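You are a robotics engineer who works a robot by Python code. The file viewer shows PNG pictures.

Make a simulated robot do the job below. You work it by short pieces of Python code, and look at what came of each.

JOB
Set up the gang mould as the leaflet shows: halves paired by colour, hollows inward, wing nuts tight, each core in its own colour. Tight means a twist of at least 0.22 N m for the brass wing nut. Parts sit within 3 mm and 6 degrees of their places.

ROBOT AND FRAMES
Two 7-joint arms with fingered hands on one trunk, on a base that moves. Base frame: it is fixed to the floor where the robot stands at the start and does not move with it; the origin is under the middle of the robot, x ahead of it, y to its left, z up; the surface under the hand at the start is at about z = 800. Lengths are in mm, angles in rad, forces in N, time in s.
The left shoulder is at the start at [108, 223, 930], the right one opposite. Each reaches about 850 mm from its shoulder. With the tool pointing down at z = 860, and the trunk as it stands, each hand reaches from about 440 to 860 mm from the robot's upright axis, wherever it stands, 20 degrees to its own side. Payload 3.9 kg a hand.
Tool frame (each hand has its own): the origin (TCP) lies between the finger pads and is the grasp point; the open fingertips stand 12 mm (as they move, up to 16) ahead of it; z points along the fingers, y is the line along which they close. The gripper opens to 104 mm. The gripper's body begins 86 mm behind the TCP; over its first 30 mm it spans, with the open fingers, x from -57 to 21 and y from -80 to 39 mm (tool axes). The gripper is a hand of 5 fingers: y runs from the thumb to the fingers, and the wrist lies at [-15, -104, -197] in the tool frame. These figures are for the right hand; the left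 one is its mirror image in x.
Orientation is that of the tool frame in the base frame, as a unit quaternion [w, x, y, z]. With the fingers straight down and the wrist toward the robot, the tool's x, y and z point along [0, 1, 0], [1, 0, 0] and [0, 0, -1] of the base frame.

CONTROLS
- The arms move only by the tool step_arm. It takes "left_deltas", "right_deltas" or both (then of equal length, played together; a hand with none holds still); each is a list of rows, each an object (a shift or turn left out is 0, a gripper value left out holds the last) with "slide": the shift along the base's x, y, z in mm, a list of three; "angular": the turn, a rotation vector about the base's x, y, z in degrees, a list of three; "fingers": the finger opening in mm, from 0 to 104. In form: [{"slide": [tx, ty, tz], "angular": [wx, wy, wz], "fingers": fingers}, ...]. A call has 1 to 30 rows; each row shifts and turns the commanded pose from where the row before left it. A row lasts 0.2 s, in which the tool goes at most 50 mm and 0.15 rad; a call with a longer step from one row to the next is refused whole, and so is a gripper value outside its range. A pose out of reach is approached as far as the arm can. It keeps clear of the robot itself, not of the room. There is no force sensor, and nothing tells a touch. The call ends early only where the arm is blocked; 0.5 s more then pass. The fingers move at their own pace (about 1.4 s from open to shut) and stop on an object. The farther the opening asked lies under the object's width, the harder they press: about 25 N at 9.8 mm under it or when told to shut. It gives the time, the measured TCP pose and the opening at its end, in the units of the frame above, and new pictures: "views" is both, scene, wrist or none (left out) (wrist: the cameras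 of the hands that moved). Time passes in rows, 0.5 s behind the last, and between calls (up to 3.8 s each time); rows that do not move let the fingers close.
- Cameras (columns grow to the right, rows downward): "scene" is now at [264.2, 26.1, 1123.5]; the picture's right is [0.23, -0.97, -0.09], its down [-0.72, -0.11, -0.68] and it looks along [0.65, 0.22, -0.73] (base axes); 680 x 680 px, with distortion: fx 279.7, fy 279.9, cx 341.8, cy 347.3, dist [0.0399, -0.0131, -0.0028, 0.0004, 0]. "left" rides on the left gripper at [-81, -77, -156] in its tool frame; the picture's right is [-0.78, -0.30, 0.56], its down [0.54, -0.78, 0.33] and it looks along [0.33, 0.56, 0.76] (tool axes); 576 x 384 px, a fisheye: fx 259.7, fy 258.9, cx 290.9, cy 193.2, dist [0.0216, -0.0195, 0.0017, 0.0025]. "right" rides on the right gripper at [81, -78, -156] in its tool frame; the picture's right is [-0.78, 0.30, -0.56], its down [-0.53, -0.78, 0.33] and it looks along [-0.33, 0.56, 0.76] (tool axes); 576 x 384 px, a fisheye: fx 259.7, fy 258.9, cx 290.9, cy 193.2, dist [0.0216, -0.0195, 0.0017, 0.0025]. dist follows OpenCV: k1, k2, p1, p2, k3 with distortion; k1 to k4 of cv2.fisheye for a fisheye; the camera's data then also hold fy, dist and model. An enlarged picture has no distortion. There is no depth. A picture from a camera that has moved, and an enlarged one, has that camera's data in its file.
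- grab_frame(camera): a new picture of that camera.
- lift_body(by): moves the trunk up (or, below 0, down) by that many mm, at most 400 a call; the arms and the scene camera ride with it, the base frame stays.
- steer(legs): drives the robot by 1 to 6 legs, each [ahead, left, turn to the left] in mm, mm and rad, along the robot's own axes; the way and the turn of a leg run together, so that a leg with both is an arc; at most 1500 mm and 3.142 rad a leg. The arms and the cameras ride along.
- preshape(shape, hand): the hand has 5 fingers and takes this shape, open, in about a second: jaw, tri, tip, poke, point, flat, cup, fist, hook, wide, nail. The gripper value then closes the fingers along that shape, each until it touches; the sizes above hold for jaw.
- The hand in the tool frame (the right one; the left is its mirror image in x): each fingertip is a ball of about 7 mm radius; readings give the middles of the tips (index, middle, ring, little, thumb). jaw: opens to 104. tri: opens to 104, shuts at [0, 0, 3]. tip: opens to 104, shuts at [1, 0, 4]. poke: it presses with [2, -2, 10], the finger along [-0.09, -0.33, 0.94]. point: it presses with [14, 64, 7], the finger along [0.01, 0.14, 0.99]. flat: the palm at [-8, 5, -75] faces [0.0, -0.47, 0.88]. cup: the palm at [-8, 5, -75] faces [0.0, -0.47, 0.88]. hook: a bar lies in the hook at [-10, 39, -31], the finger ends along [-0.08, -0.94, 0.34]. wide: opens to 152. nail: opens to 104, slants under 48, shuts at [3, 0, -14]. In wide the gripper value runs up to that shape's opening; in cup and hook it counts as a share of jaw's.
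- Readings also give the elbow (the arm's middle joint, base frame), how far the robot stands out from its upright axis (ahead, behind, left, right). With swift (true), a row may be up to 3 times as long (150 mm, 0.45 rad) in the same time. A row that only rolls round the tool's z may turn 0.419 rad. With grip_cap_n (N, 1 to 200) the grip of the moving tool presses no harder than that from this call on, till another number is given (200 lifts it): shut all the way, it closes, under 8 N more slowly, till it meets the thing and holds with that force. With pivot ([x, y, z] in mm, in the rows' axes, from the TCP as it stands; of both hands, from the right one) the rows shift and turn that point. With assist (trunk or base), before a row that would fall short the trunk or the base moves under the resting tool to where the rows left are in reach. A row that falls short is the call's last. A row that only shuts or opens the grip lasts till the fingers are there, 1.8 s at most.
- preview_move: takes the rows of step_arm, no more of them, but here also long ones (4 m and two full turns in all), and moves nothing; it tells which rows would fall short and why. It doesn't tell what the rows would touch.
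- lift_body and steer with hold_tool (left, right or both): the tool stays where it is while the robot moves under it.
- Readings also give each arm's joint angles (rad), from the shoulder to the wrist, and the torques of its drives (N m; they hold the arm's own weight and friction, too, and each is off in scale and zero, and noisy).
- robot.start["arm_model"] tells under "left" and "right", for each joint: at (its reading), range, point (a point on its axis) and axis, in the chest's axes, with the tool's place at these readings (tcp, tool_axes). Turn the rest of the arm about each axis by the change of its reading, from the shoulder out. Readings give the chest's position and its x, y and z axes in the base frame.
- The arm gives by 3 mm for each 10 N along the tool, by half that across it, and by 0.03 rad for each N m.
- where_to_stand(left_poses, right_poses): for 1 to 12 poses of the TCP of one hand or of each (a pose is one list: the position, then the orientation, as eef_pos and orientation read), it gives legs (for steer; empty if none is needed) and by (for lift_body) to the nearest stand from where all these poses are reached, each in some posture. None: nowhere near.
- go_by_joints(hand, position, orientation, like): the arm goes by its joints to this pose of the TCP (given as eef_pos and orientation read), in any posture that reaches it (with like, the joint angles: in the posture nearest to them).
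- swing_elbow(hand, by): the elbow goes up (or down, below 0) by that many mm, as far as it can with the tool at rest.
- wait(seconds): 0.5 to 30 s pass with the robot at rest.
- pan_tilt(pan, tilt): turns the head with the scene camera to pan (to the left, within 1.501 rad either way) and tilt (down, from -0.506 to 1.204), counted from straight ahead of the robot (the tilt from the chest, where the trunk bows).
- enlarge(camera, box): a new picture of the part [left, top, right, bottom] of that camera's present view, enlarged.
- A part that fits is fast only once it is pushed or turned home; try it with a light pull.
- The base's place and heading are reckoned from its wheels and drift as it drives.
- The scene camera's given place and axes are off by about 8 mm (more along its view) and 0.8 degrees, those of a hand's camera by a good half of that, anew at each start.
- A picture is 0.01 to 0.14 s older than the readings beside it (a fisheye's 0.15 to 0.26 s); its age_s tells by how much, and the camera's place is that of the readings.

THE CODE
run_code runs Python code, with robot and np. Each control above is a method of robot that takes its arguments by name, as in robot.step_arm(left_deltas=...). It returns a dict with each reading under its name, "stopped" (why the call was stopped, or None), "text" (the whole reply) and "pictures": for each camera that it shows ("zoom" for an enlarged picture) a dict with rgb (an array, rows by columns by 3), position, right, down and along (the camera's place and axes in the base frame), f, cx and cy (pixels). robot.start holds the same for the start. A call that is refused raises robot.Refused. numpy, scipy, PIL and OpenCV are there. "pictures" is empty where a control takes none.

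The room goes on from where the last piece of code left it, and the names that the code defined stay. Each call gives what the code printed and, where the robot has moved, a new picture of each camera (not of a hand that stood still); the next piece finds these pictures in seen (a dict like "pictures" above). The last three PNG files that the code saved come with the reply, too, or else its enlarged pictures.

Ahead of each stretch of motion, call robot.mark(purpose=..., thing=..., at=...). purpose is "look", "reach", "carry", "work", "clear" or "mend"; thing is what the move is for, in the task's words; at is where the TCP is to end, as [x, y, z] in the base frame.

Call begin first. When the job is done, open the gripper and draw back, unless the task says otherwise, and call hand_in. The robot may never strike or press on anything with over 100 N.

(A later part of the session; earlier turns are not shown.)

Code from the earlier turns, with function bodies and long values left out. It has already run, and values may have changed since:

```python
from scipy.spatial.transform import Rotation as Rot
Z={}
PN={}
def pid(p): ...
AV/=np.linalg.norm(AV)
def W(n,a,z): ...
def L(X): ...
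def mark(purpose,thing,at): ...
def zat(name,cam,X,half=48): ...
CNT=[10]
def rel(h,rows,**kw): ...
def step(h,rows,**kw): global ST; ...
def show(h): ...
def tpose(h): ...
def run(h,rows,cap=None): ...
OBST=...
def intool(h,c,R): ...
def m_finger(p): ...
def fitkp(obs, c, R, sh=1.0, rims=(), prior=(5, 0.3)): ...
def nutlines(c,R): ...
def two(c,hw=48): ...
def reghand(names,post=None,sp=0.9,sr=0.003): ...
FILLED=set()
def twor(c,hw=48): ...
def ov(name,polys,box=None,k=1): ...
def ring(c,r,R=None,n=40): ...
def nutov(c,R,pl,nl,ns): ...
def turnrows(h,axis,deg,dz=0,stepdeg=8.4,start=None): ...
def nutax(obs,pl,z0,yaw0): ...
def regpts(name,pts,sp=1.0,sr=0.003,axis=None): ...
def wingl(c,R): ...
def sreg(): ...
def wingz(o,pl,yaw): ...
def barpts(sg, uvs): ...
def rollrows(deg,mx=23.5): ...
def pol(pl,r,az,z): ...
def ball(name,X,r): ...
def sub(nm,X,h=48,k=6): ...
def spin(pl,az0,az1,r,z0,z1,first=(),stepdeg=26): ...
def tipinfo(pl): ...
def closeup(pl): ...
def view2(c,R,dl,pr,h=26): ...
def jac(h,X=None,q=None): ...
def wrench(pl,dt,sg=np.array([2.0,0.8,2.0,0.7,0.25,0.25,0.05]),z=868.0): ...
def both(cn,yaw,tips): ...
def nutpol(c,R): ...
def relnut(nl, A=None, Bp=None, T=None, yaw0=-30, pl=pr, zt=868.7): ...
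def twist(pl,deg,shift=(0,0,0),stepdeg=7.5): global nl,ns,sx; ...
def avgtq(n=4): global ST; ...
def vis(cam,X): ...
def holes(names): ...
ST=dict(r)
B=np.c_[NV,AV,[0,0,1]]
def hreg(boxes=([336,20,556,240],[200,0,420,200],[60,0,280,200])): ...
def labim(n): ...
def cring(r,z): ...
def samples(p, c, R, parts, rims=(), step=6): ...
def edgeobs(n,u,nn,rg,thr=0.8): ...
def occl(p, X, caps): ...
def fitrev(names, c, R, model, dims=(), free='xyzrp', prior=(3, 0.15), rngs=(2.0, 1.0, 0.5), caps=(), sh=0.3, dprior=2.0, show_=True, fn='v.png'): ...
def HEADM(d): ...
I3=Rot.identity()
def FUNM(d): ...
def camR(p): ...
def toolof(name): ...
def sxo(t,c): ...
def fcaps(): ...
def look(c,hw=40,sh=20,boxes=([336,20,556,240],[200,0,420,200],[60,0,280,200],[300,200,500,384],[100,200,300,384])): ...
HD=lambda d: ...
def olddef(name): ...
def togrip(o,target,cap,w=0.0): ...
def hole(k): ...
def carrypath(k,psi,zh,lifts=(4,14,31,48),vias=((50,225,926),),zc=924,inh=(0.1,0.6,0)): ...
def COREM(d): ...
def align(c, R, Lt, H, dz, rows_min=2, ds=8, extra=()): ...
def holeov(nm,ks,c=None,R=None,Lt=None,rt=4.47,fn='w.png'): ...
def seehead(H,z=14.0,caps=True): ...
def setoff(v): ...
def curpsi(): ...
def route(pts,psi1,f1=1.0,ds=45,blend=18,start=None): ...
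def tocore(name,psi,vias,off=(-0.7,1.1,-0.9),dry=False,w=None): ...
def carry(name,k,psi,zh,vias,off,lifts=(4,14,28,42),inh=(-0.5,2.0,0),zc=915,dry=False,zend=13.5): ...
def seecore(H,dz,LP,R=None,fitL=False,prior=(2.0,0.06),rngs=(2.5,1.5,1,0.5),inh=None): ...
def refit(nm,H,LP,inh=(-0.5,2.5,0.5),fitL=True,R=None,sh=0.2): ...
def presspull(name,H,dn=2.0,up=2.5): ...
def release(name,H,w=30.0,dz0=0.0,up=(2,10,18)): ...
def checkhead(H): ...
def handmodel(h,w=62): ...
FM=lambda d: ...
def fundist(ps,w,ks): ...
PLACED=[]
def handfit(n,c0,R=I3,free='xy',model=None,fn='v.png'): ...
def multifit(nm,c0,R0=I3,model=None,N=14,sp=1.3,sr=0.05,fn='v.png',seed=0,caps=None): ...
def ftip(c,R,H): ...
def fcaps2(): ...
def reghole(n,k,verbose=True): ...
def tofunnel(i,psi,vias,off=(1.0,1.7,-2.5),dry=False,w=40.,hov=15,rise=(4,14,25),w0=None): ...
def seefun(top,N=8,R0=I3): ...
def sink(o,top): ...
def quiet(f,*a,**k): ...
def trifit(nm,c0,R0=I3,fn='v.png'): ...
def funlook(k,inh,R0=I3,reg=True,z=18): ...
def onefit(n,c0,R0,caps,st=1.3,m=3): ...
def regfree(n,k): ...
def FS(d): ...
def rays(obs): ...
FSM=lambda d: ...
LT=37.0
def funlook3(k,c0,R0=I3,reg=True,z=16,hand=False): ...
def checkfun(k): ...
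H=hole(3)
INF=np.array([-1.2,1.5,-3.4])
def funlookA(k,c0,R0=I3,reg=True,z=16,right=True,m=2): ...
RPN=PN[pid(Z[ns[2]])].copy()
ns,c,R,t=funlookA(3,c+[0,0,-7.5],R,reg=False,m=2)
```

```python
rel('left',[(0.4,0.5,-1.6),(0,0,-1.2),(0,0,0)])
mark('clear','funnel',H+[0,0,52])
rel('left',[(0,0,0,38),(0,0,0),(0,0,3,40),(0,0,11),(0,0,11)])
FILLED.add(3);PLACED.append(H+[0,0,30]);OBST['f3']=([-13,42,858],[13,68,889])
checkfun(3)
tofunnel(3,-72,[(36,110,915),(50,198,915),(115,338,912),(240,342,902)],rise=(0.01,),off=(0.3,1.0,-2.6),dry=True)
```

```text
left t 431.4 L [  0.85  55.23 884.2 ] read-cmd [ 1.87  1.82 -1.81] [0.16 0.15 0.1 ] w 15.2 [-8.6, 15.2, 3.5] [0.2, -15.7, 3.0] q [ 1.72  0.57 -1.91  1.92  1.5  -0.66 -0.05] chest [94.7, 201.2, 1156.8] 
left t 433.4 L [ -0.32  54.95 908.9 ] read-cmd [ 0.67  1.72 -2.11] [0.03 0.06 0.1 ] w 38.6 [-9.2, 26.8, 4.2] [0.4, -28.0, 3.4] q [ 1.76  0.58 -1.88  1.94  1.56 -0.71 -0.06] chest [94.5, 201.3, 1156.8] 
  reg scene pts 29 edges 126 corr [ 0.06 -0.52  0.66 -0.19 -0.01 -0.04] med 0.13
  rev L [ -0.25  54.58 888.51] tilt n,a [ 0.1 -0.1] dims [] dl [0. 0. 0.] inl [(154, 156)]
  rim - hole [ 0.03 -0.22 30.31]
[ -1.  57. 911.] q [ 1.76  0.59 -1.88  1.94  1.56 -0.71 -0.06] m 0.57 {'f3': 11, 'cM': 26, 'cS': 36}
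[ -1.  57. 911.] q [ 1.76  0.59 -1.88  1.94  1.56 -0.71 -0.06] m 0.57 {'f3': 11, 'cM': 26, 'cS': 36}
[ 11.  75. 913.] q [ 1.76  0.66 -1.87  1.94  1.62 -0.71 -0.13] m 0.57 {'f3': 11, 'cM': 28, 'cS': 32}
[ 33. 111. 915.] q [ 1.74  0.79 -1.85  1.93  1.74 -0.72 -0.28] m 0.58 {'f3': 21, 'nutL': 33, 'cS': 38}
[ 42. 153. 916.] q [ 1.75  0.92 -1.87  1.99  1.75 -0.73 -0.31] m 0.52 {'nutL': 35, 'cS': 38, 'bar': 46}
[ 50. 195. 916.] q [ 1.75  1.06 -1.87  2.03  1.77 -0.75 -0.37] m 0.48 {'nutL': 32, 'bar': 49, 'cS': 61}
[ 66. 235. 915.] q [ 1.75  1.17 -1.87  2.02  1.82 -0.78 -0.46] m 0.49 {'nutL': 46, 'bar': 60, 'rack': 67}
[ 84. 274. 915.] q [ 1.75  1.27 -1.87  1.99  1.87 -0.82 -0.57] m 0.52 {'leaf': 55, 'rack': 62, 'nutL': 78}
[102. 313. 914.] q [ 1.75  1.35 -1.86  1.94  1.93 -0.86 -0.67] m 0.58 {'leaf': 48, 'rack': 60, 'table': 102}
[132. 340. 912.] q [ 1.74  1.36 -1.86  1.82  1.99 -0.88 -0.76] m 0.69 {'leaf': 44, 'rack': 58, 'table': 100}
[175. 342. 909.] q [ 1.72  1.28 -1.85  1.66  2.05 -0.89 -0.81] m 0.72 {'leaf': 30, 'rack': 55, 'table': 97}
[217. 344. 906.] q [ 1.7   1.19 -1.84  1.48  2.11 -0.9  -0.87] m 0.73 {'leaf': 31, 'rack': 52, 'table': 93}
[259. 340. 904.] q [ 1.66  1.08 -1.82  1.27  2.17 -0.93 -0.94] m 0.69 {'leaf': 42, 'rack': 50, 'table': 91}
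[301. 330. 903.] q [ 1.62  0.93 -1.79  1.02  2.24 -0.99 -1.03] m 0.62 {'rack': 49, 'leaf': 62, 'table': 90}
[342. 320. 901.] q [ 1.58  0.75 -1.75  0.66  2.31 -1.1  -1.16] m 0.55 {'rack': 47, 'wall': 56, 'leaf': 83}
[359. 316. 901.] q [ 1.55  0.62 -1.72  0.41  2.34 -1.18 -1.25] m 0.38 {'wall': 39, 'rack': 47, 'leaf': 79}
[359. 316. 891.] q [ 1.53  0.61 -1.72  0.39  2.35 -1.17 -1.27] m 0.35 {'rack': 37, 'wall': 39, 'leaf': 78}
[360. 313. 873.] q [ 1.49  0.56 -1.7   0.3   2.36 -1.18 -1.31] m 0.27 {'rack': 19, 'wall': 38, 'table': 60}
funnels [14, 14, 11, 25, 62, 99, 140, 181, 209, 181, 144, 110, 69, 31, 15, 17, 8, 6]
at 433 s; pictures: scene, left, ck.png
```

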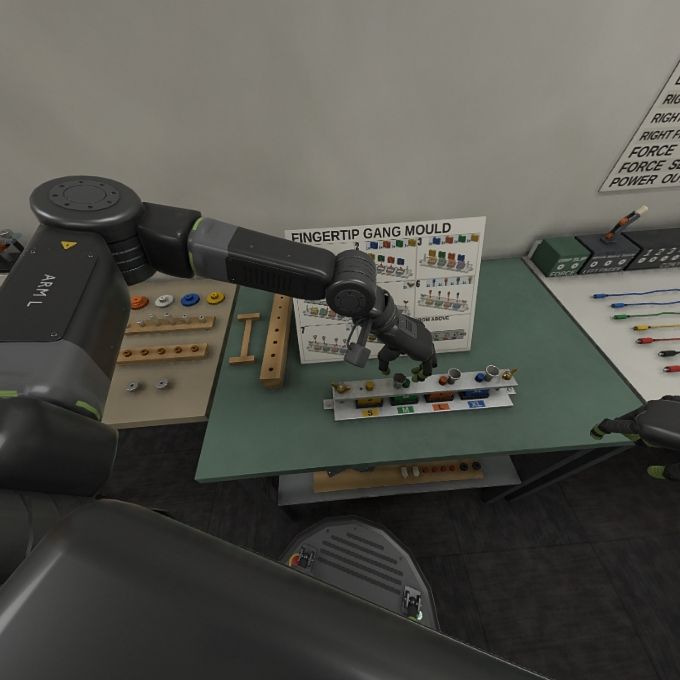

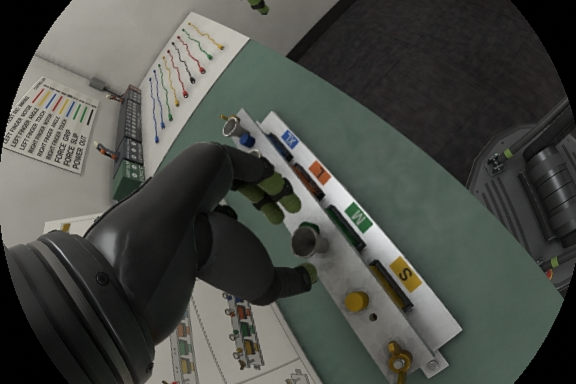

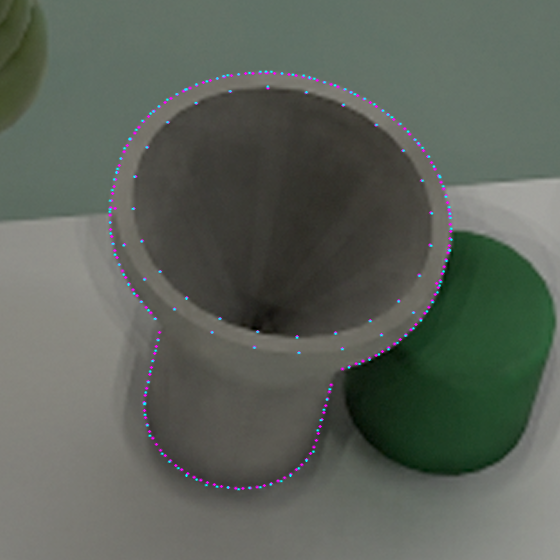

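```python
FY=np.array([-0.3,2.4,-1.8])
tofunnel(3,-58,[(36,110,915),(50,198,915),(115,338,912),(240,342,902)],rise=(0.01,),off=(0.3,1.0,-2.6),dry=True)
```

```text
[ -1.  57. 911.] q [ 1.76  0.59 -1.88  1.94  1.56 -0.71 -0.06] m 0.57 {'f3': 11, 'cM': 26, 'cS': 36}
[ -1.  57. 911.] q [ 1.76  0.59 -1.88  1.94  1.56 -0.71 -0.06] m 0.57 {'f3': 11, 'cM': 26, 'cS': 36}
[ 11.  75. 913.] q [ 1.76  0.66 -1.87  1.95  1.61 -0.71 -0.11] m 0.57 {'f3': 11, 'cM': 28, 'cS': 32}
[ 33. 111. 915.] q [ 1.74  0.79 -1.86  1.95  1.71 -0.71 -0.21] m 0.57 {'f3': 21, 'nutL': 33, 'cS': 38}
[ 42. 153. 916.] q [ 1.76  0.93 -1.88  2.01  1.69 -0.71 -0.21] m 0.5 {'nutL': 34, 'cS': 39, 'bar': 46}
[ 50. 195. 916.] q [ 1.78  1.06 -1.9   2.06  1.68 -0.73 -0.23] m 0.45 {'nutL': 33, 'bar': 49, 'cS': 62}
[ 66. 235. 915.] q [ 1.78  1.18 -1.91  2.07  1.71 -0.75 -0.29] m 0.45 {'nutL': 47, 'bar': 61, 'rack': 67}
[ 84. 273. 915.] q [ 1.79  1.29 -1.91  2.04  1.75 -0.77 -0.37] m 0.47 {'leaf': 54, 'rack': 62, 'nutL': 80}
[102. 312. 914.] q [ 1.79  1.38 -1.91  2.    1.8  -0.8  -0.45] m 0.52 {'leaf': 46, 'rack': 60, 'table': 102}
[132. 340. 912.] q [ 1.79  1.4  -1.9   1.9   1.84 -0.81 -0.5 ] m 0.61 {'leaf': 43, 'rack': 58, 'table': 100}
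[174. 342. 909.] q [ 1.77  1.32 -1.9   1.75  1.88 -0.79 -0.52] m 0.66 {'leaf': 29, 'rack': 55, 'table': 97}
[217. 343. 906.] q [ 1.75  1.23 -1.9   1.59  1.93 -0.78 -0.54] m 0.67 {'leaf': 35, 'rack': 52, 'table': 93}
[259. 340. 904.] q [ 1.71  1.13 -1.88  1.41  2.   -0.78 -0.59] m 0.69 {'leaf': 45, 'rack': 50, 'table': 91}
[300. 330. 902.] q [ 1.67  1.   -1.85  1.18  2.08 -0.81 -0.68] m 0.72 {'rack': 48, 'leaf': 61, 'table': 90}
[342. 321. 901.] q [ 1.62  0.85 -1.8   0.91  2.17 -0.88 -0.79] m 0.7 {'rack': 47, 'wall': 55, 'leaf': 64}
[358. 317. 901.] q [ 1.6   0.78 -1.78  0.77  2.2  -0.92 -0.84] m 0.66 {'wall': 39, 'rack': 47, 'leaf': 53}
[358. 317. 891.] q [ 1.58  0.77 -1.77  0.75  2.21 -0.9  -0.86] m 0.66 {'rack': 37, 'wall': 39, 'leaf': 52}
[359. 314. 873.] q [ 1.54  0.75 -1.76  0.72  2.22 -0.89 -0.89] m 0.64 {'rack': 19, 'wall': 38, 'leaf': 47}
funnels [14, 14, 11, 25, 62, 99, 140, 182, 208, 182, 145, 107, 65, 27, 15, 16, 8, 5]
at 433 s; pictures: none, as the robot has not moved
```

```python
top=tofunnel(3,-58,[(36,110,915),(50,198,915),(115,338,912),(240,342,902)],rise=(0.01,),off=(0.3,1.0,-2.6))
top,o=seefun(top)
```

```text
left t 437.6 L [361.66 314.7  888.1 ] read-cmd [ 3.05  1.56 -2.3 ] [-0.09  0.45  0.1 ] w 38.5 [-9.2, 26.8, 4.2] [0.4, -28.0, 3.4] q [ 1.55  0.75 -1.74  0.73  2.19 -0.92 -0.86] chest [93.6, 203.6, 1160.5] 
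  reghand pts 0 holes 0 [0. 0. 0. 0. 0. 0.] med 0.0
  reg scene pts 46 edges 109 corr [-0.04 -0.42  0.36 -0.14 -0.02 -0.14] med 0.09
  tcp [361.66 314.7  888.1 ] OFF [ 2.8  2.  -2.3]
  rev L [360.97 311.7  873.98] tilt n,a [-0.2  0. ] dims [] dl [0.21 0.09 0.09] inl [(56, 91), (137, 141)]
  in tool [-1.85  2.19 14.04] axis in tool [0.6 0.2]
  rev L [361.1  312.79 876.11] tilt n,a [-0.2  0. ] dims [] dl [-0.  0.  0.] inl [(138, 140)]
  hand only, in tool [-1.39  1.34 12.  ]
at 438 s; pictures: scene, left, v.png, w.png
```

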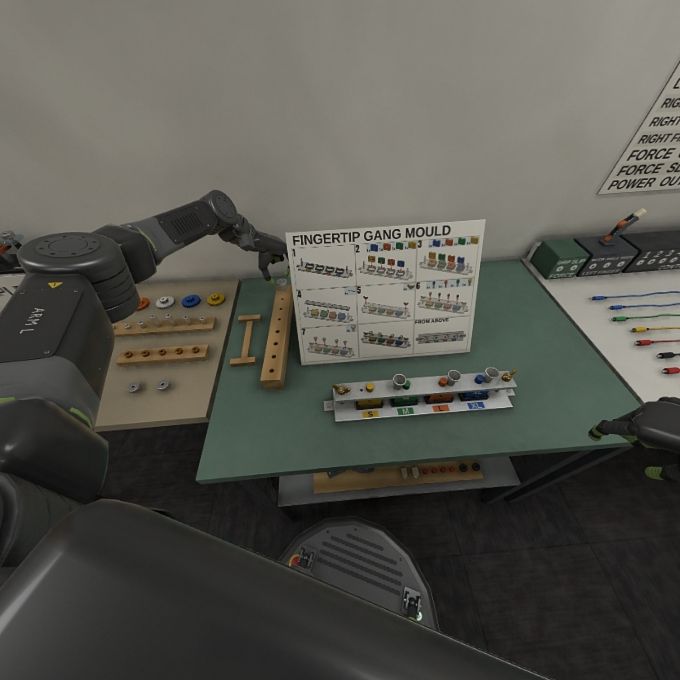

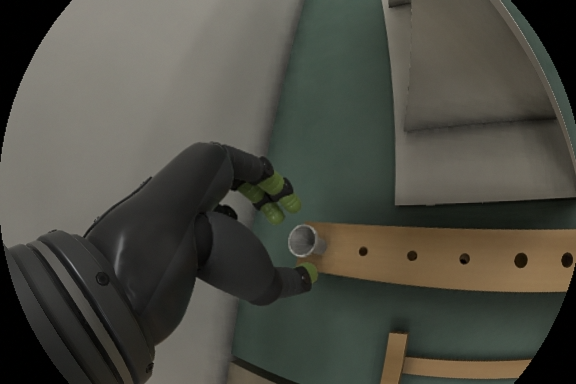

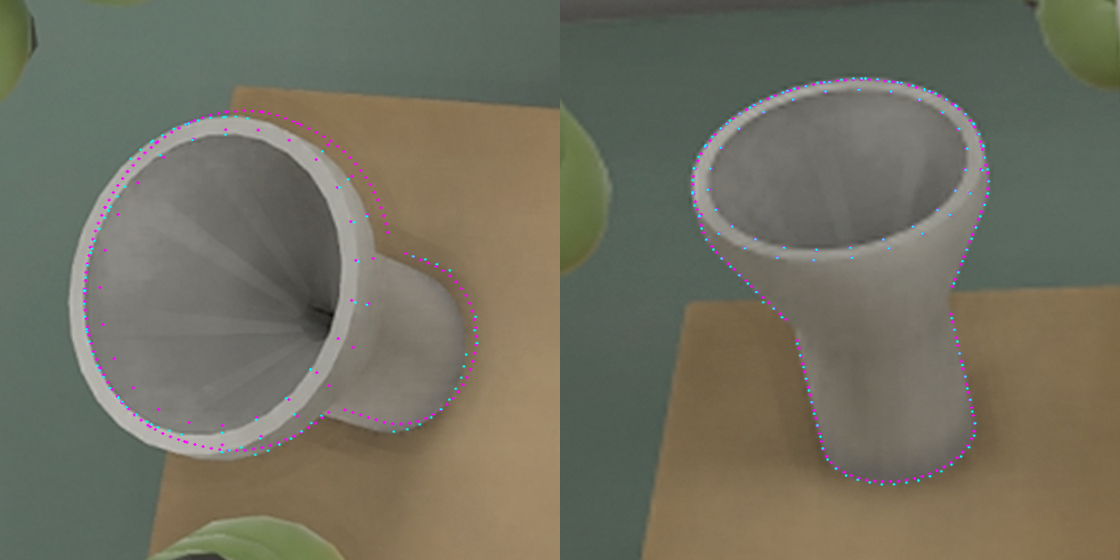

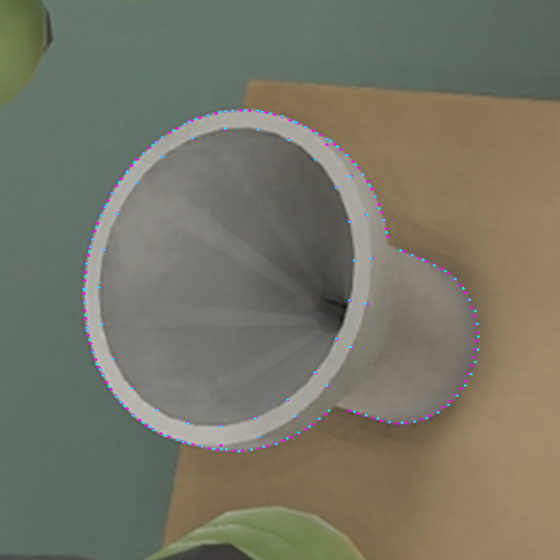

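```python
top,o=sink([FY[0],FY[1],12.6],W(360.3,311.5,874.6))
```

```text
[ -0.11  -0.04 -14.4 ]
left t 438.5 L [360.69 315.06 874.4 ] read-cmd [ 2.26  2.09 -1.6 ] [-0.05  0.22 -0.15] w 38.5 [-9.2, 26.8, 4.2] [0.4, -28.0, 3.4] q [ 1.52  0.74 -1.73  0.71  2.19 -0.9  -0.88] chest [93.6, 203.5, 1160.5] 
  reghand pts 0 holes 0 [0. 0. 0. 0. 0. 0.] med 0.0
  reg scene pts 46 edges 109 corr [-0.14 -0.47  0.35 -0.16  0.   -0.17] med 0.11
  tcp [360.69 315.06 874.4 ] OFF [ 1.9  2.4 -1.6]
  rev L [361.57 311.81 873.5 ] tilt n,a [-0.1  0. ] dims [] dl [-0.    0.66 -0.2 ] inl [(145, 146), (139, 141)]
  in tool [-0.71  2.61  1.1 ] axis in tool [0.3 0.1]
  rev L [361.48 312.47 873.27] tilt n,a [-0.1  0. ] dims [] dl [ 0. -0. -0.] inl [(144, 145)]
  hand only, in tool [-0.69  2.61  1.13]
at 438 s; pictures: scene, left, v.png, w.png
```

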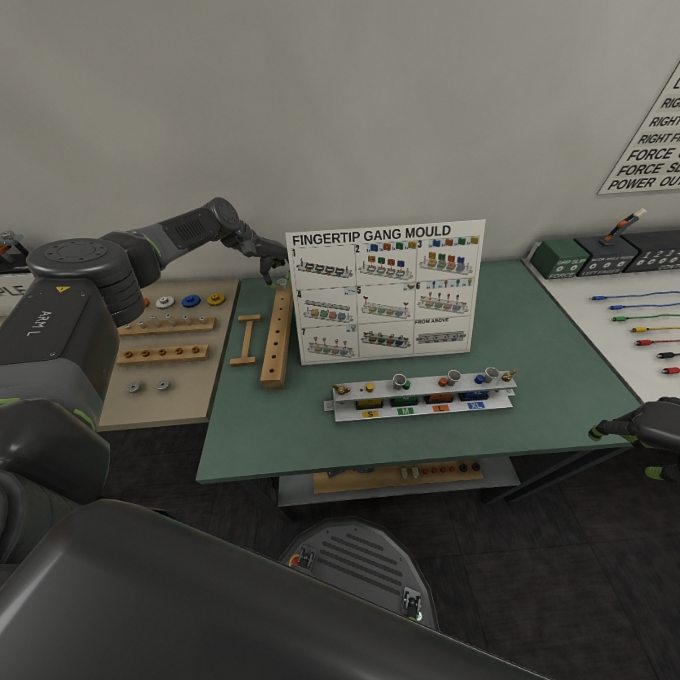

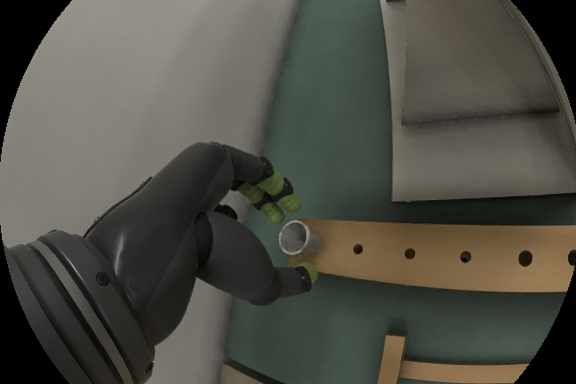

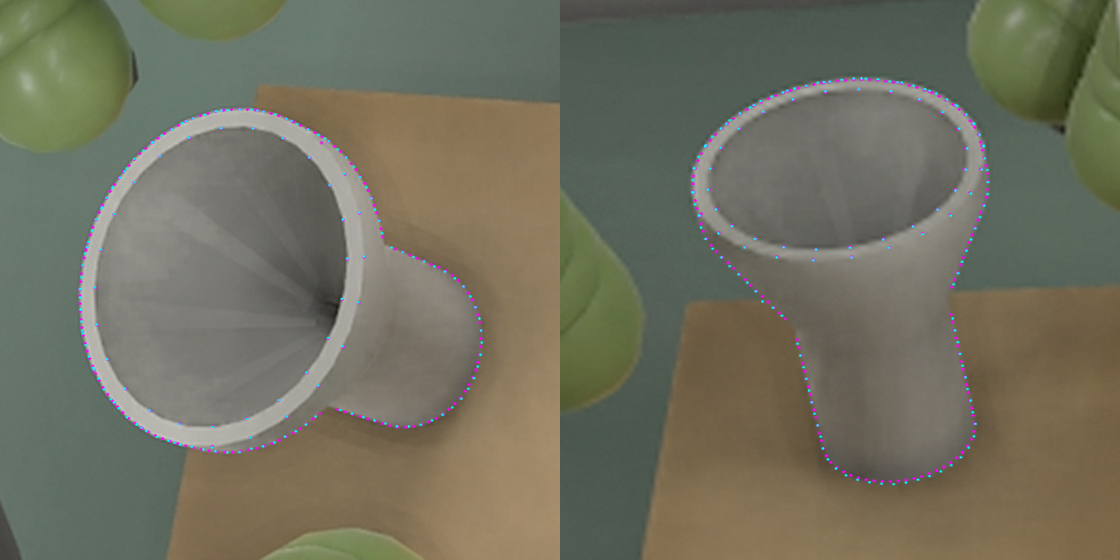

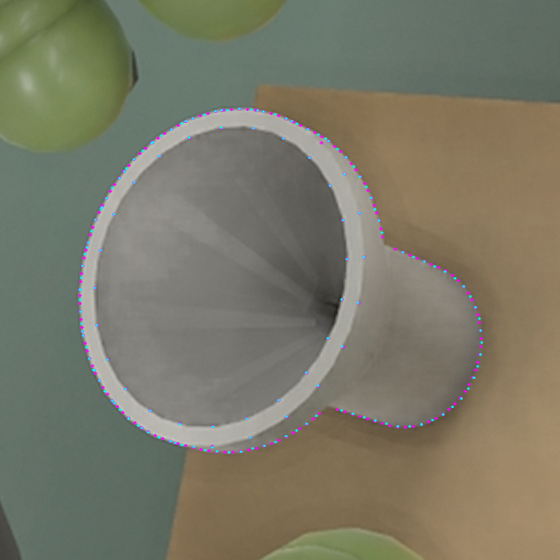

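```python
step('left',[{'slide':[0,0,-2.2]},{'slide':[0,0,0]},{'fingers':16.0}],grip_cap_n=6);show('left');print(ST['left_fingertips'])
top,o=seefun(W(360.6,311.6,874.8))
OBST.pop('fun')
carry('funnel',1,-103,858.2+37+10-3.4,((240,342,904),(115,336,914),(50,200,920),(34,145,920)),off=(1.4,2.6,-0.3),lifts=(4,12,22),inh=(-0.8,1.2,0),zc=918,dry=True)
```

```text
left t 440.3 L [361.23 314.84 872.6 ] read-cmd [ 2.76  1.79 -1.2 ] [-0.05  0.22 -0.15] w 20.0 [-7.5, 16.8, 4.1] [-1.4, -15.1, 1.8] q [ 1.52  0.74 -1.73  0.71  2.19 -0.9  -0.88] chest [93.6, 203.5, 1160.5] 
[[-7.5, 16.8, 4.1], [9.9, 15.0, 2.8], [24.8, -7.0, -59.2], [36.3, -7.8, -65.2], [-1.4, -15.1, 1.8]]
  reghand pts 0 holes 0 [0. 0. 0. 0. 0. 0.] med 0.0
  reg scene pts 46 edges 110 corr [-0.14 -0.45  0.34 -0.15 -0.   -0.16] med 0.09
  tcp [361.23 314.84 872.6 ] OFF [ 2.5  2.2 -1.2]
  rev L [363.95 312.15 872.78] tilt n,a [ 1.3 -1.4] dims [] dl [ 0.    0.41 -0.08] inl [(42, 48), (64, 75)]
  in tool [ 1.06  3.34 -0.1 ] axis in tool [-0.2 -1.9]
  rev L [362.99 312.84 874.21] tilt n,a [ 1.3 -1.4] dims [] dl [-0.    0.    0.01] inl [(43, 44)]
  hand only, in tool [ 0.43  2.62 -1.62]
[361. 315. 873.] q [ 1.51  0.73 -1.72  0.67  2.2  -0.91 -0.91] m 0.63 {'wall': 36, 'leaf': 49, 'table': 60}
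[361. 315. 877.] q [ 1.52  0.73 -1.72  0.67  2.2  -0.92 -0.9 ] m 0.64 {'wall': 36, 'leaf': 49, 'table': 64}
[361. 315. 885.] q [ 1.53  0.74 -1.73  0.69  2.19 -0.92 -0.89] m 0.65 {'wall': 36, 'leaf': 50, 'table': 72}
[361. 315. 895.] q [ 1.56  0.74 -1.73  0.7   2.19 -0.93 -0.87] m 0.67 {'wall': 36, 'leaf': 51, 'table': 82}
[342. 319. 896.] q [ 1.58  0.83 -1.75  0.86  2.16 -0.9  -0.83] m 0.7 {'wall': 54, 'leaf': 63, 'table': 83}
[305. 328. 899.] q [ 1.61  0.96 -1.78  1.1   2.12 -0.87 -0.79] m 0.74 {'leaf': 63, 'table': 86, 'wall': 92}
[267. 336. 902.] q [ 1.64  1.07 -1.8   1.3   2.08 -0.85 -0.77] m 0.77 {'leaf': 46, 'table': 89, 'guss': 117}
[228. 341. 905.] q [ 1.66  1.17 -1.81  1.47  2.05 -0.85 -0.76] m 0.75 {'leaf': 33, 'table': 92, 'guss': 123}
[190. 339. 908.] q [ 1.69  1.25 -1.83  1.62  2.   -0.85 -0.73] m 0.74 {'leaf': 35, 'table': 95, 'guss': 121}
[151. 338. 911.] q [ 1.71  1.32 -1.83  1.77  1.97 -0.85 -0.71] m 0.73 {'leaf': 46, 'table': 98, 'guss': 125}
[114. 330. 914.] q [ 1.72  1.37 -1.84  1.9   1.93 -0.86 -0.68] m 0.61 {'leaf': 57, 'table': 101, 'guss': 128}
[ 96. 295. 915.] q [ 1.72  1.31 -1.84  1.95  1.89 -0.84 -0.61] m 0.56 {'leaf': 48, 'guss': 101, 'table': 103}
[ 80. 260. 917.] q [ 1.72  1.23 -1.84  1.99  1.86 -0.81 -0.55] m 0.53 {'leaf': 60, 'nutL': 76, 'guss': 83}
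[ 63. 225. 918.] q [ 1.73  1.13 -1.84  2.01  1.83 -0.79 -0.49] m 0.51 {'nutL': 46, 'bar': 62, 'leaf': 76}
[ 48. 189. 919.] q [ 1.72  1.03 -1.84  2.01  1.8  -0.78 -0.43] m 0.51 {'nutL': 34, 'bar': 51, 'cS': 68}
[ 36. 152. 919.] q [ 1.72  0.91 -1.83  1.97  1.8  -0.76 -0.41] m 0.54 {'nutL': 32, 'cS': 42, 'bar': 48}
[  4. 132. 916.] q [ 1.72  0.85 -1.85  2.03  1.75 -0.74 -0.34] m 0.49 {'nutL': 28, 'cS': 32, 'bar': 45}
[  2. 131. 901.] q [ 1.69  0.84 -1.86  2.02  1.71 -0.71 -0.34] m 0.49 {'nutL': 14, 'cS': 17, 'bar': 30}
at 440 s; pictures: scene, left, v.png, w.png
```

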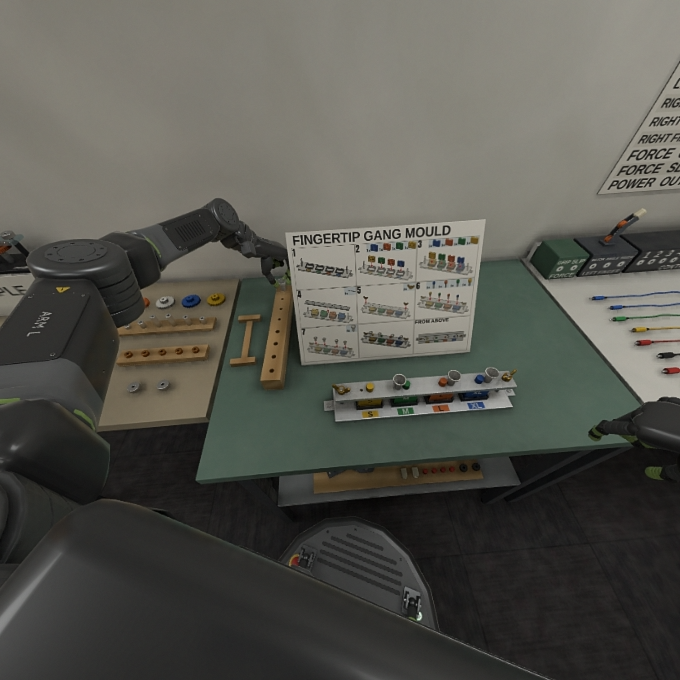

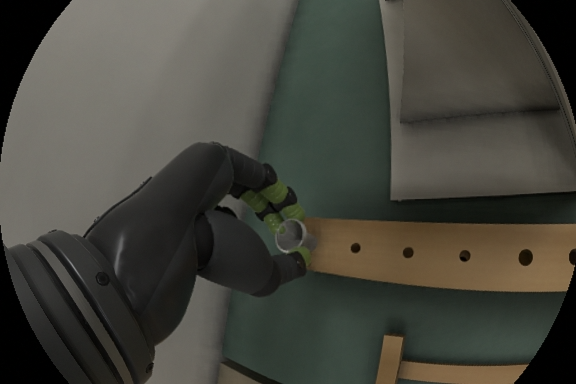

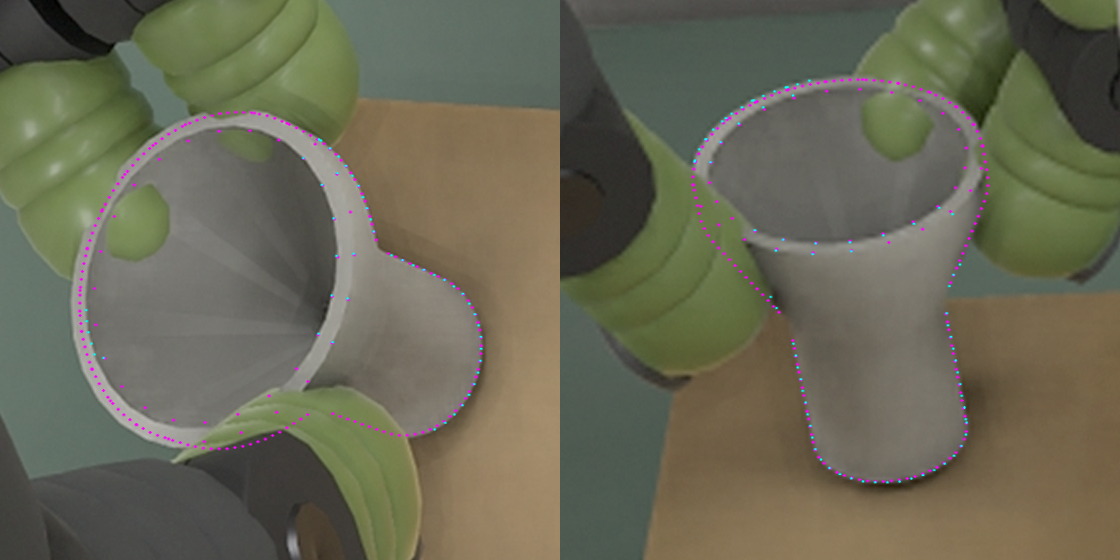

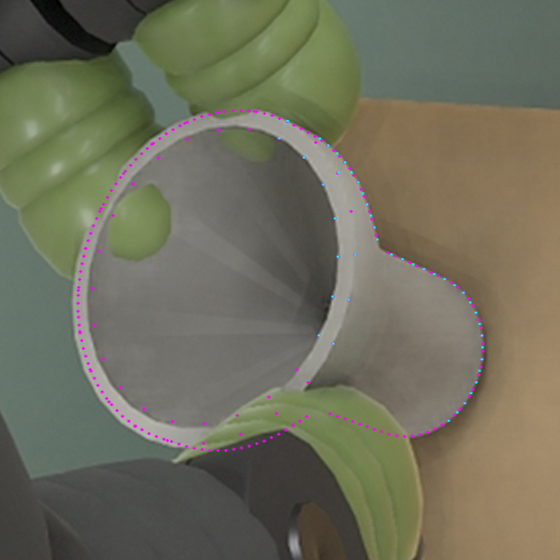

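```python
H=hole(1);INF=np.array([-0.6,1.8,-3.0])
carry('funnel',1,-103,858.2+37+10-3.0,((240,342,904),(115,336,914),(50,200,920),(34,145,920)),off=(1.4,2.6,-0.3),lifts=(4,12,22),inh=(-0.6,1.5,0),zc=918,zend=28)
ns,c,R,t=funlookA(1,lambda p,Rt:p+Rt.apply(INF),z=20,right=False,m=3)
```

```text
left t 444.3 L [  3.13 131.85 901.1 ] read-cmd [ 4.21  1.71 -1.4 ] [0.06 0.44 0.32] w 19.4 [-8.7, 16.0, 2.8] [0.5, -15.6, 2.0] q [ 1.7   0.85 -1.87  2.03  1.71 -0.7  -0.33] chest [93.5, 202.3, 1160.1] 
  reghand pts 9 holes 3 [ 0.75 -1.69 -0.01  1.37  0.39 -0.93] med 0.09
  reg scene pts 39 edges 131 corr [ 0.02 -0.35  0.92 -0.26 -0.11  0.04] med 0.15
  tcp [  2.39 133.05 901.12] OFF [ 3.2  3.5 -1.4]
  reghole l150 [-0.01 -0.01] n 47 inl 47
  reghole s150 [0.02 0.46] n 48 inl 48
  inl [(80, [0.8, 130.5, 904.5]), (76, [0.2, 130.1, 905.5])]
  ray misses [np.float64(0.09), np.float64(0.09)]
  tri [  1.15 129.96 903.76]
  rev L [  0.84 130.05 904.44] tilt n,a [-1.  -0.3] dims [] dl [ 0.06  0.32 -0.07] inl [(78, 83), (71, 74)]
  tip-hole [ 1.81 -0.6   9.25] rim-hole [ 1.14 -0.76 46.24]
  in tool [-0.93  2.96 -3.24]
at 444 s; pictures: scene, left, v.png, w.png
```

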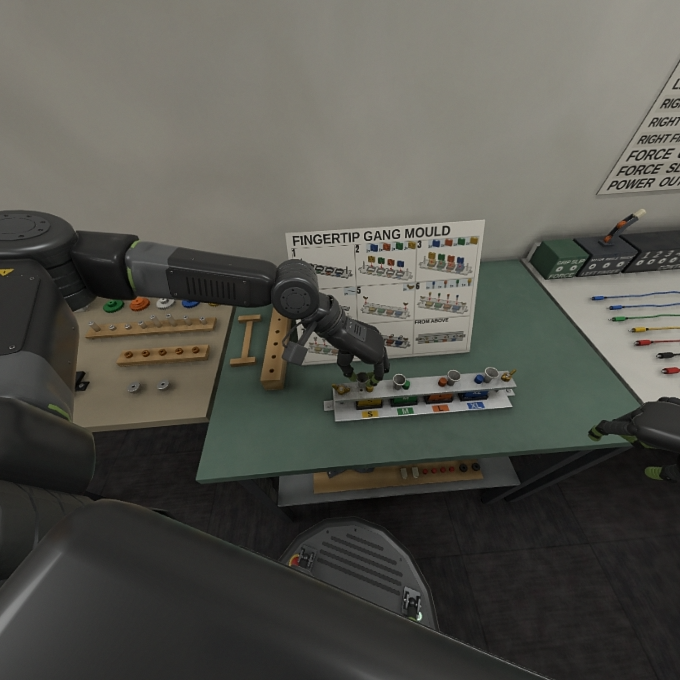

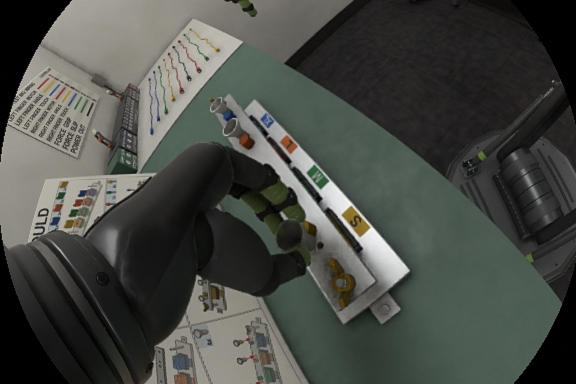

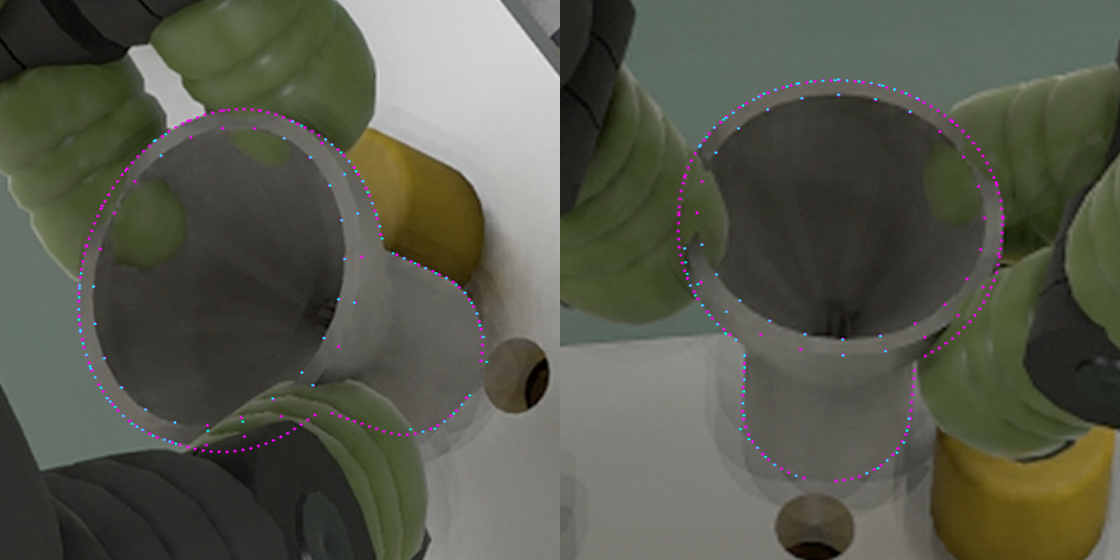

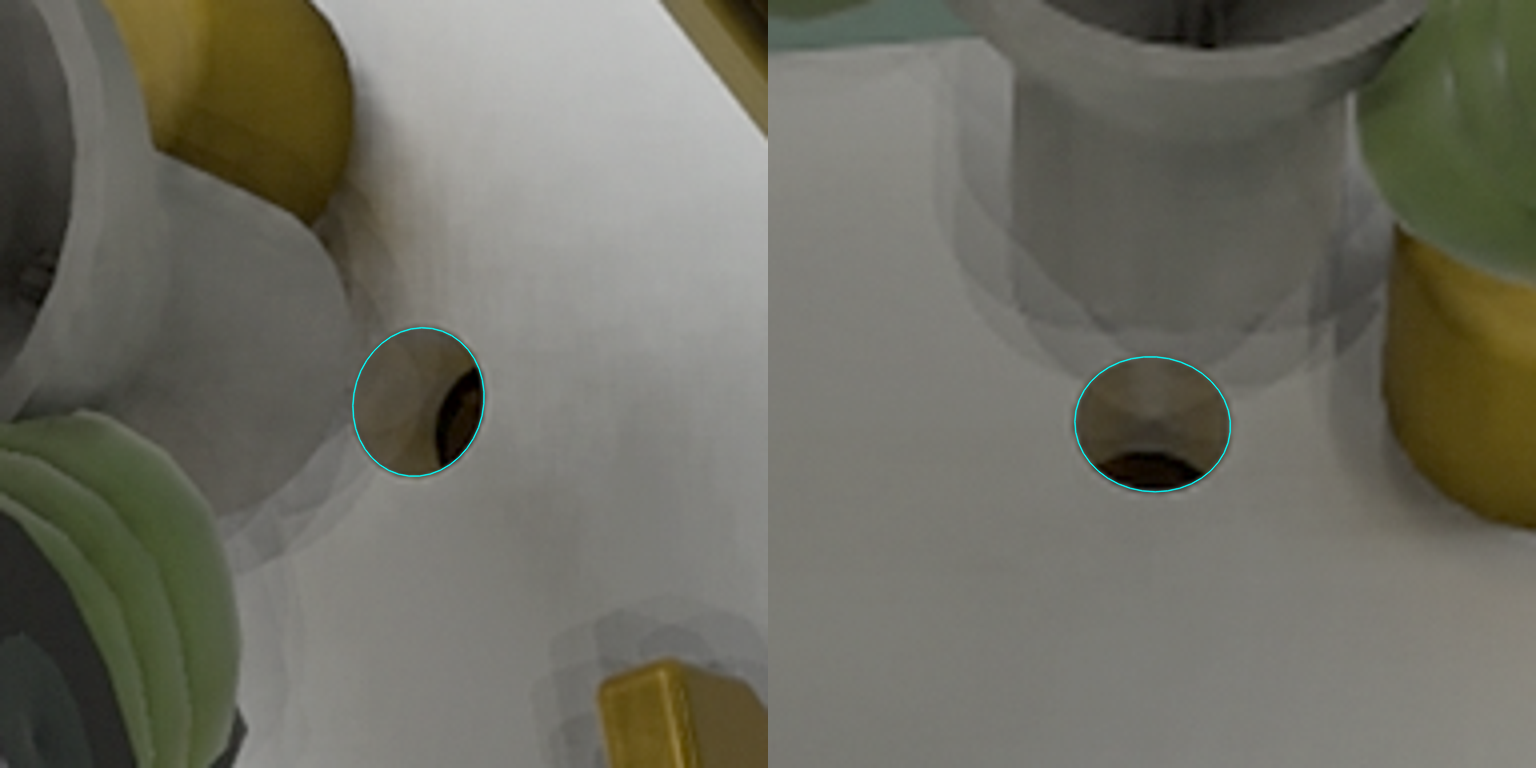

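```python
rel('left',[(-1.2,0.6,-2.5),(0,0,-2.7),(0,0,0)])
ns,c,R,t=funlookA(1,c+B@np.array([-1.6,0.6,-5.2]),R,right=False,m=2)
```

```text
left t 445.7 L [  0.12 131.7  895.1 ] read-cmd [ 2.31  1.23 -2.2 ] [ 0.17  0.42 -0.15] w 19.4 [-8.7, 16.0, 2.8] [0.5, -15.6, 2.0] q [ 1.68  0.84 -1.88  2.04  1.7  -0.7  -0.33] chest [93.4, 202.3, 1160.1] 
  reghand pts 10 holes 0 [ 0.21 -0.87 -2.21  1.08  0.08 -0.78] med 0.14
  reg scene pts 40 edges 125 corr [ 0.07 -0.29  1.04 -0.26 -0.15  0.06] med 0.16
  tcp [ -0.69 132.66 895.12] OFF [ 1.3  2.5 -2.2]
  reghole l151 [-0.72 -0.2 ] n 20 inl 19
  reghole s151 [0.07 0.43] n 13 inl 11
  inl [(85, [-2.5, 131.0, 899.0]), (85, [-3.2, 130.7, 899.8])]
  ray misses [np.float64(0.03), np.float64(0.03)]
  tri [ -2.2  130.52 898.15]
  rev L [ -2.62 130.64 898.82] tilt n,a [-1.  -0.3] dims [] dl [0.24 0.23 0.03] inl [(81, 84), (77, 80)]
  tip-hole [-1.67  0.05  3.62] rim-hole [-2.32 -0.17 40.62]
  in tool [-1.31  2.11 -3.72]
at 446 s; pictures: scene, left, v.png, w.png
```

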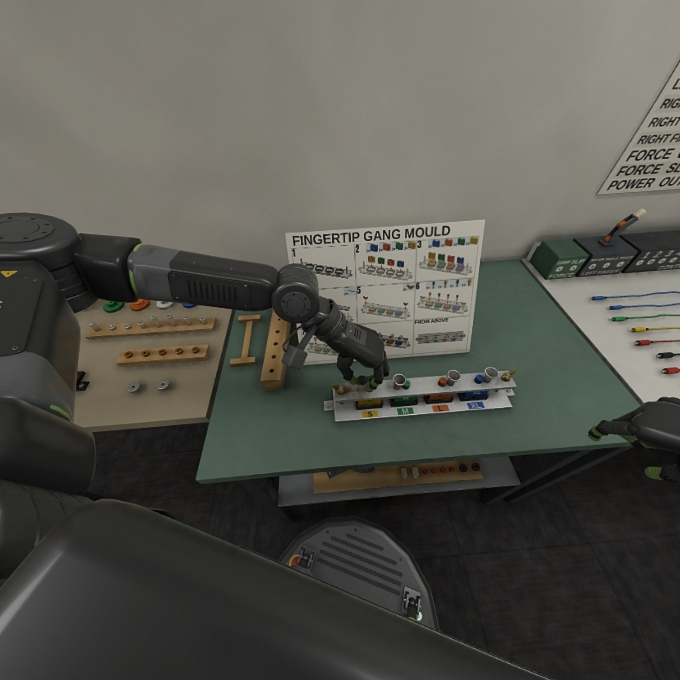

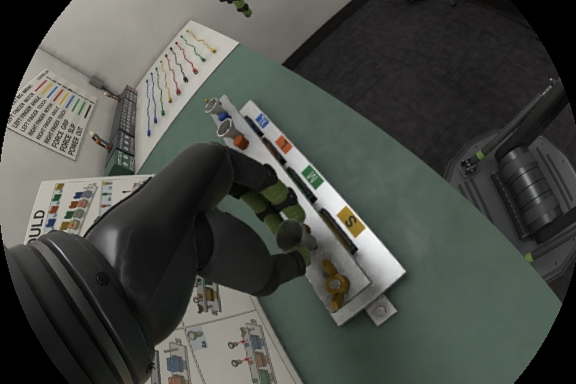

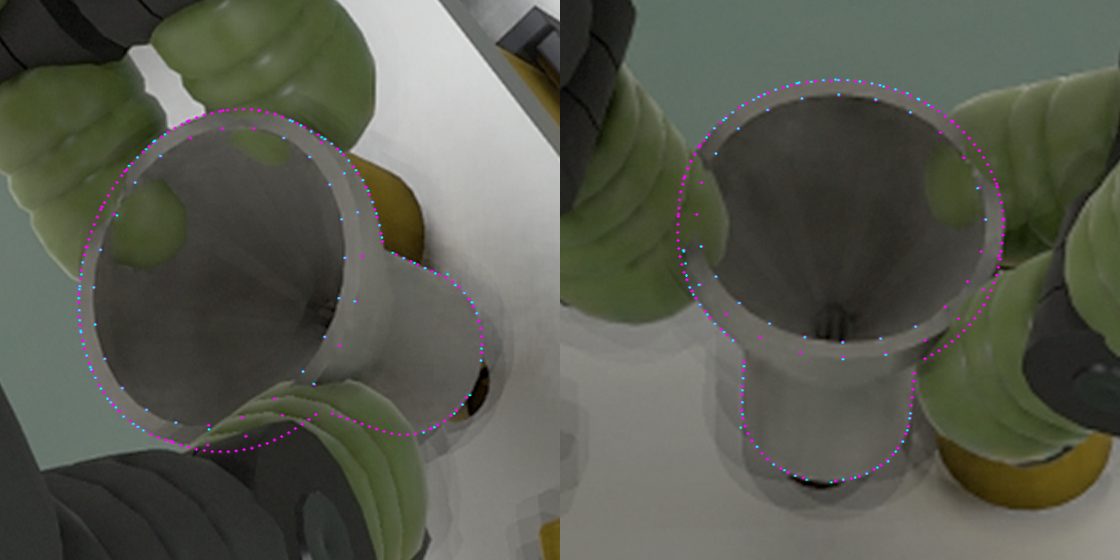

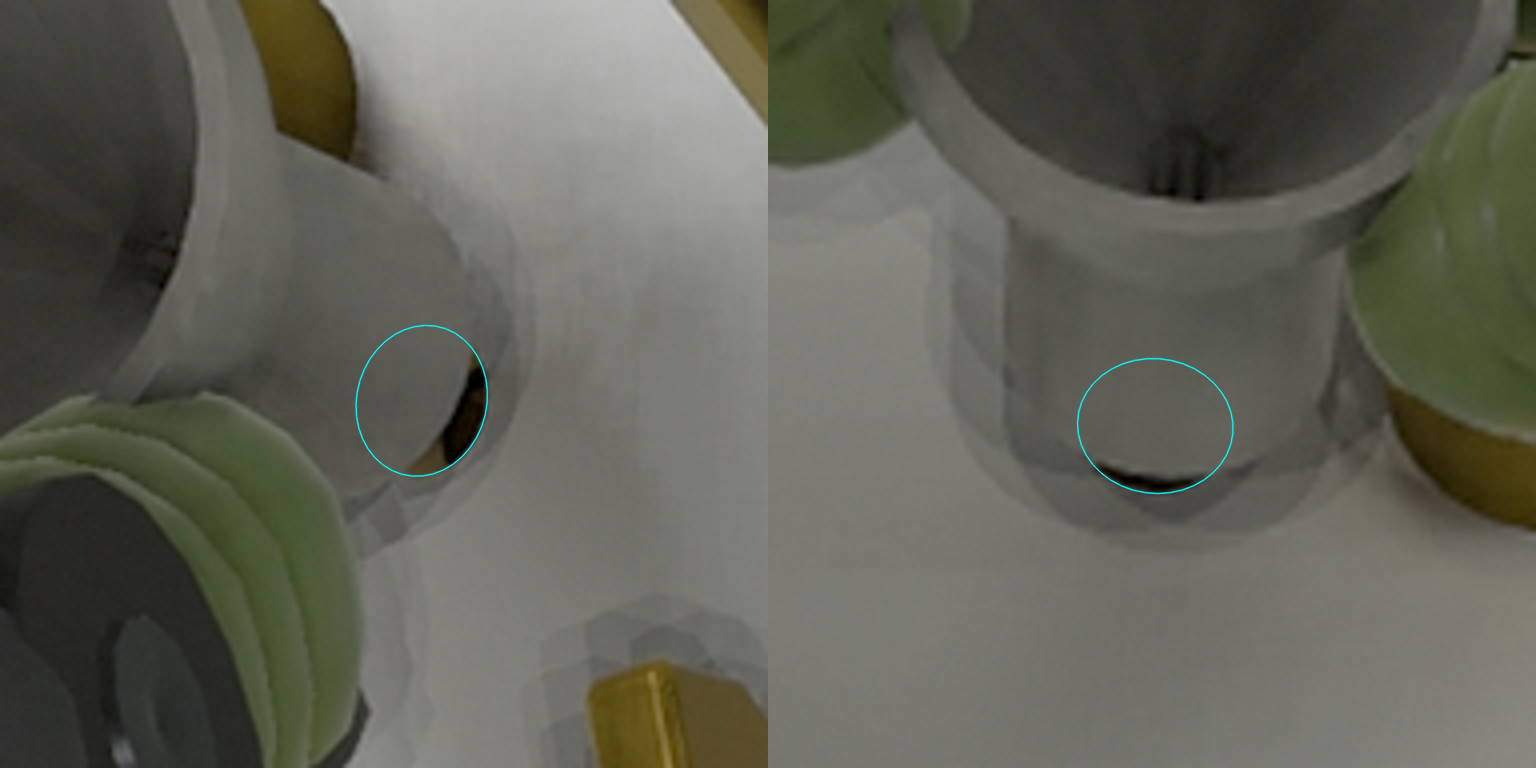

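```python
rel('left',[(1.0,0.05,-1.3),(0,0,0)])
ns,c,R,t=funlookA(1,c+B@np.array([1.3,0,-1.5]),R,right=False,m=2)
```

```text
left t 446.2 L [  0.51 133.78 892.9 ] read-cmd [ 2.01  3.33 -3.1 ] [ 0.06  0.44 -0.15] w 19.4 [-8.7, 16.0, 2.8] [0.5, -15.6, 2.0] q [ 1.68  0.84 -1.88  2.03  1.7  -0.69 -0.33] chest [93.5, 202.3, 1160.1] 
  reghand pts 10 holes 0 [ 1.2  -0.65 -0.27  0.94 -0.24 -1.53] med 0.16
  reg scene pts 40 edges 125 corr [-0.01 -0.26  1.02 -0.25 -0.12  0.04] med 0.15
  tcp [ -0.69 134.78 893.73] OFF [ 0.3  4.6 -2.3]
  reghole l152 [-0.57 -0.38] n 20 inl 19
  reghole s152 [0.06 0.47] n 16 inl 11
  inl [(90, [-2.0, 131.0, 898.7]), (80, [-2.3, 130.9, 898.4])]
  ray misses [np.float64(0.15), np.float64(0.15)]
  tri [ -1.91 130.78 898.17]
  rev L [ -2.21 130.9  898.39] tilt n,a [-1.  -0.4] dims [] dl [ 0.3  -0.04  0.19] inl [(87, 91), (79, 81)]
  tip-hole [-1.26  0.35  3.2 ] rim-hole [-1.91  0.09 40.19]
  in tool [-0.34  4.07 -4.84]
at 446 s; pictures: scene, v.png, w.png
```

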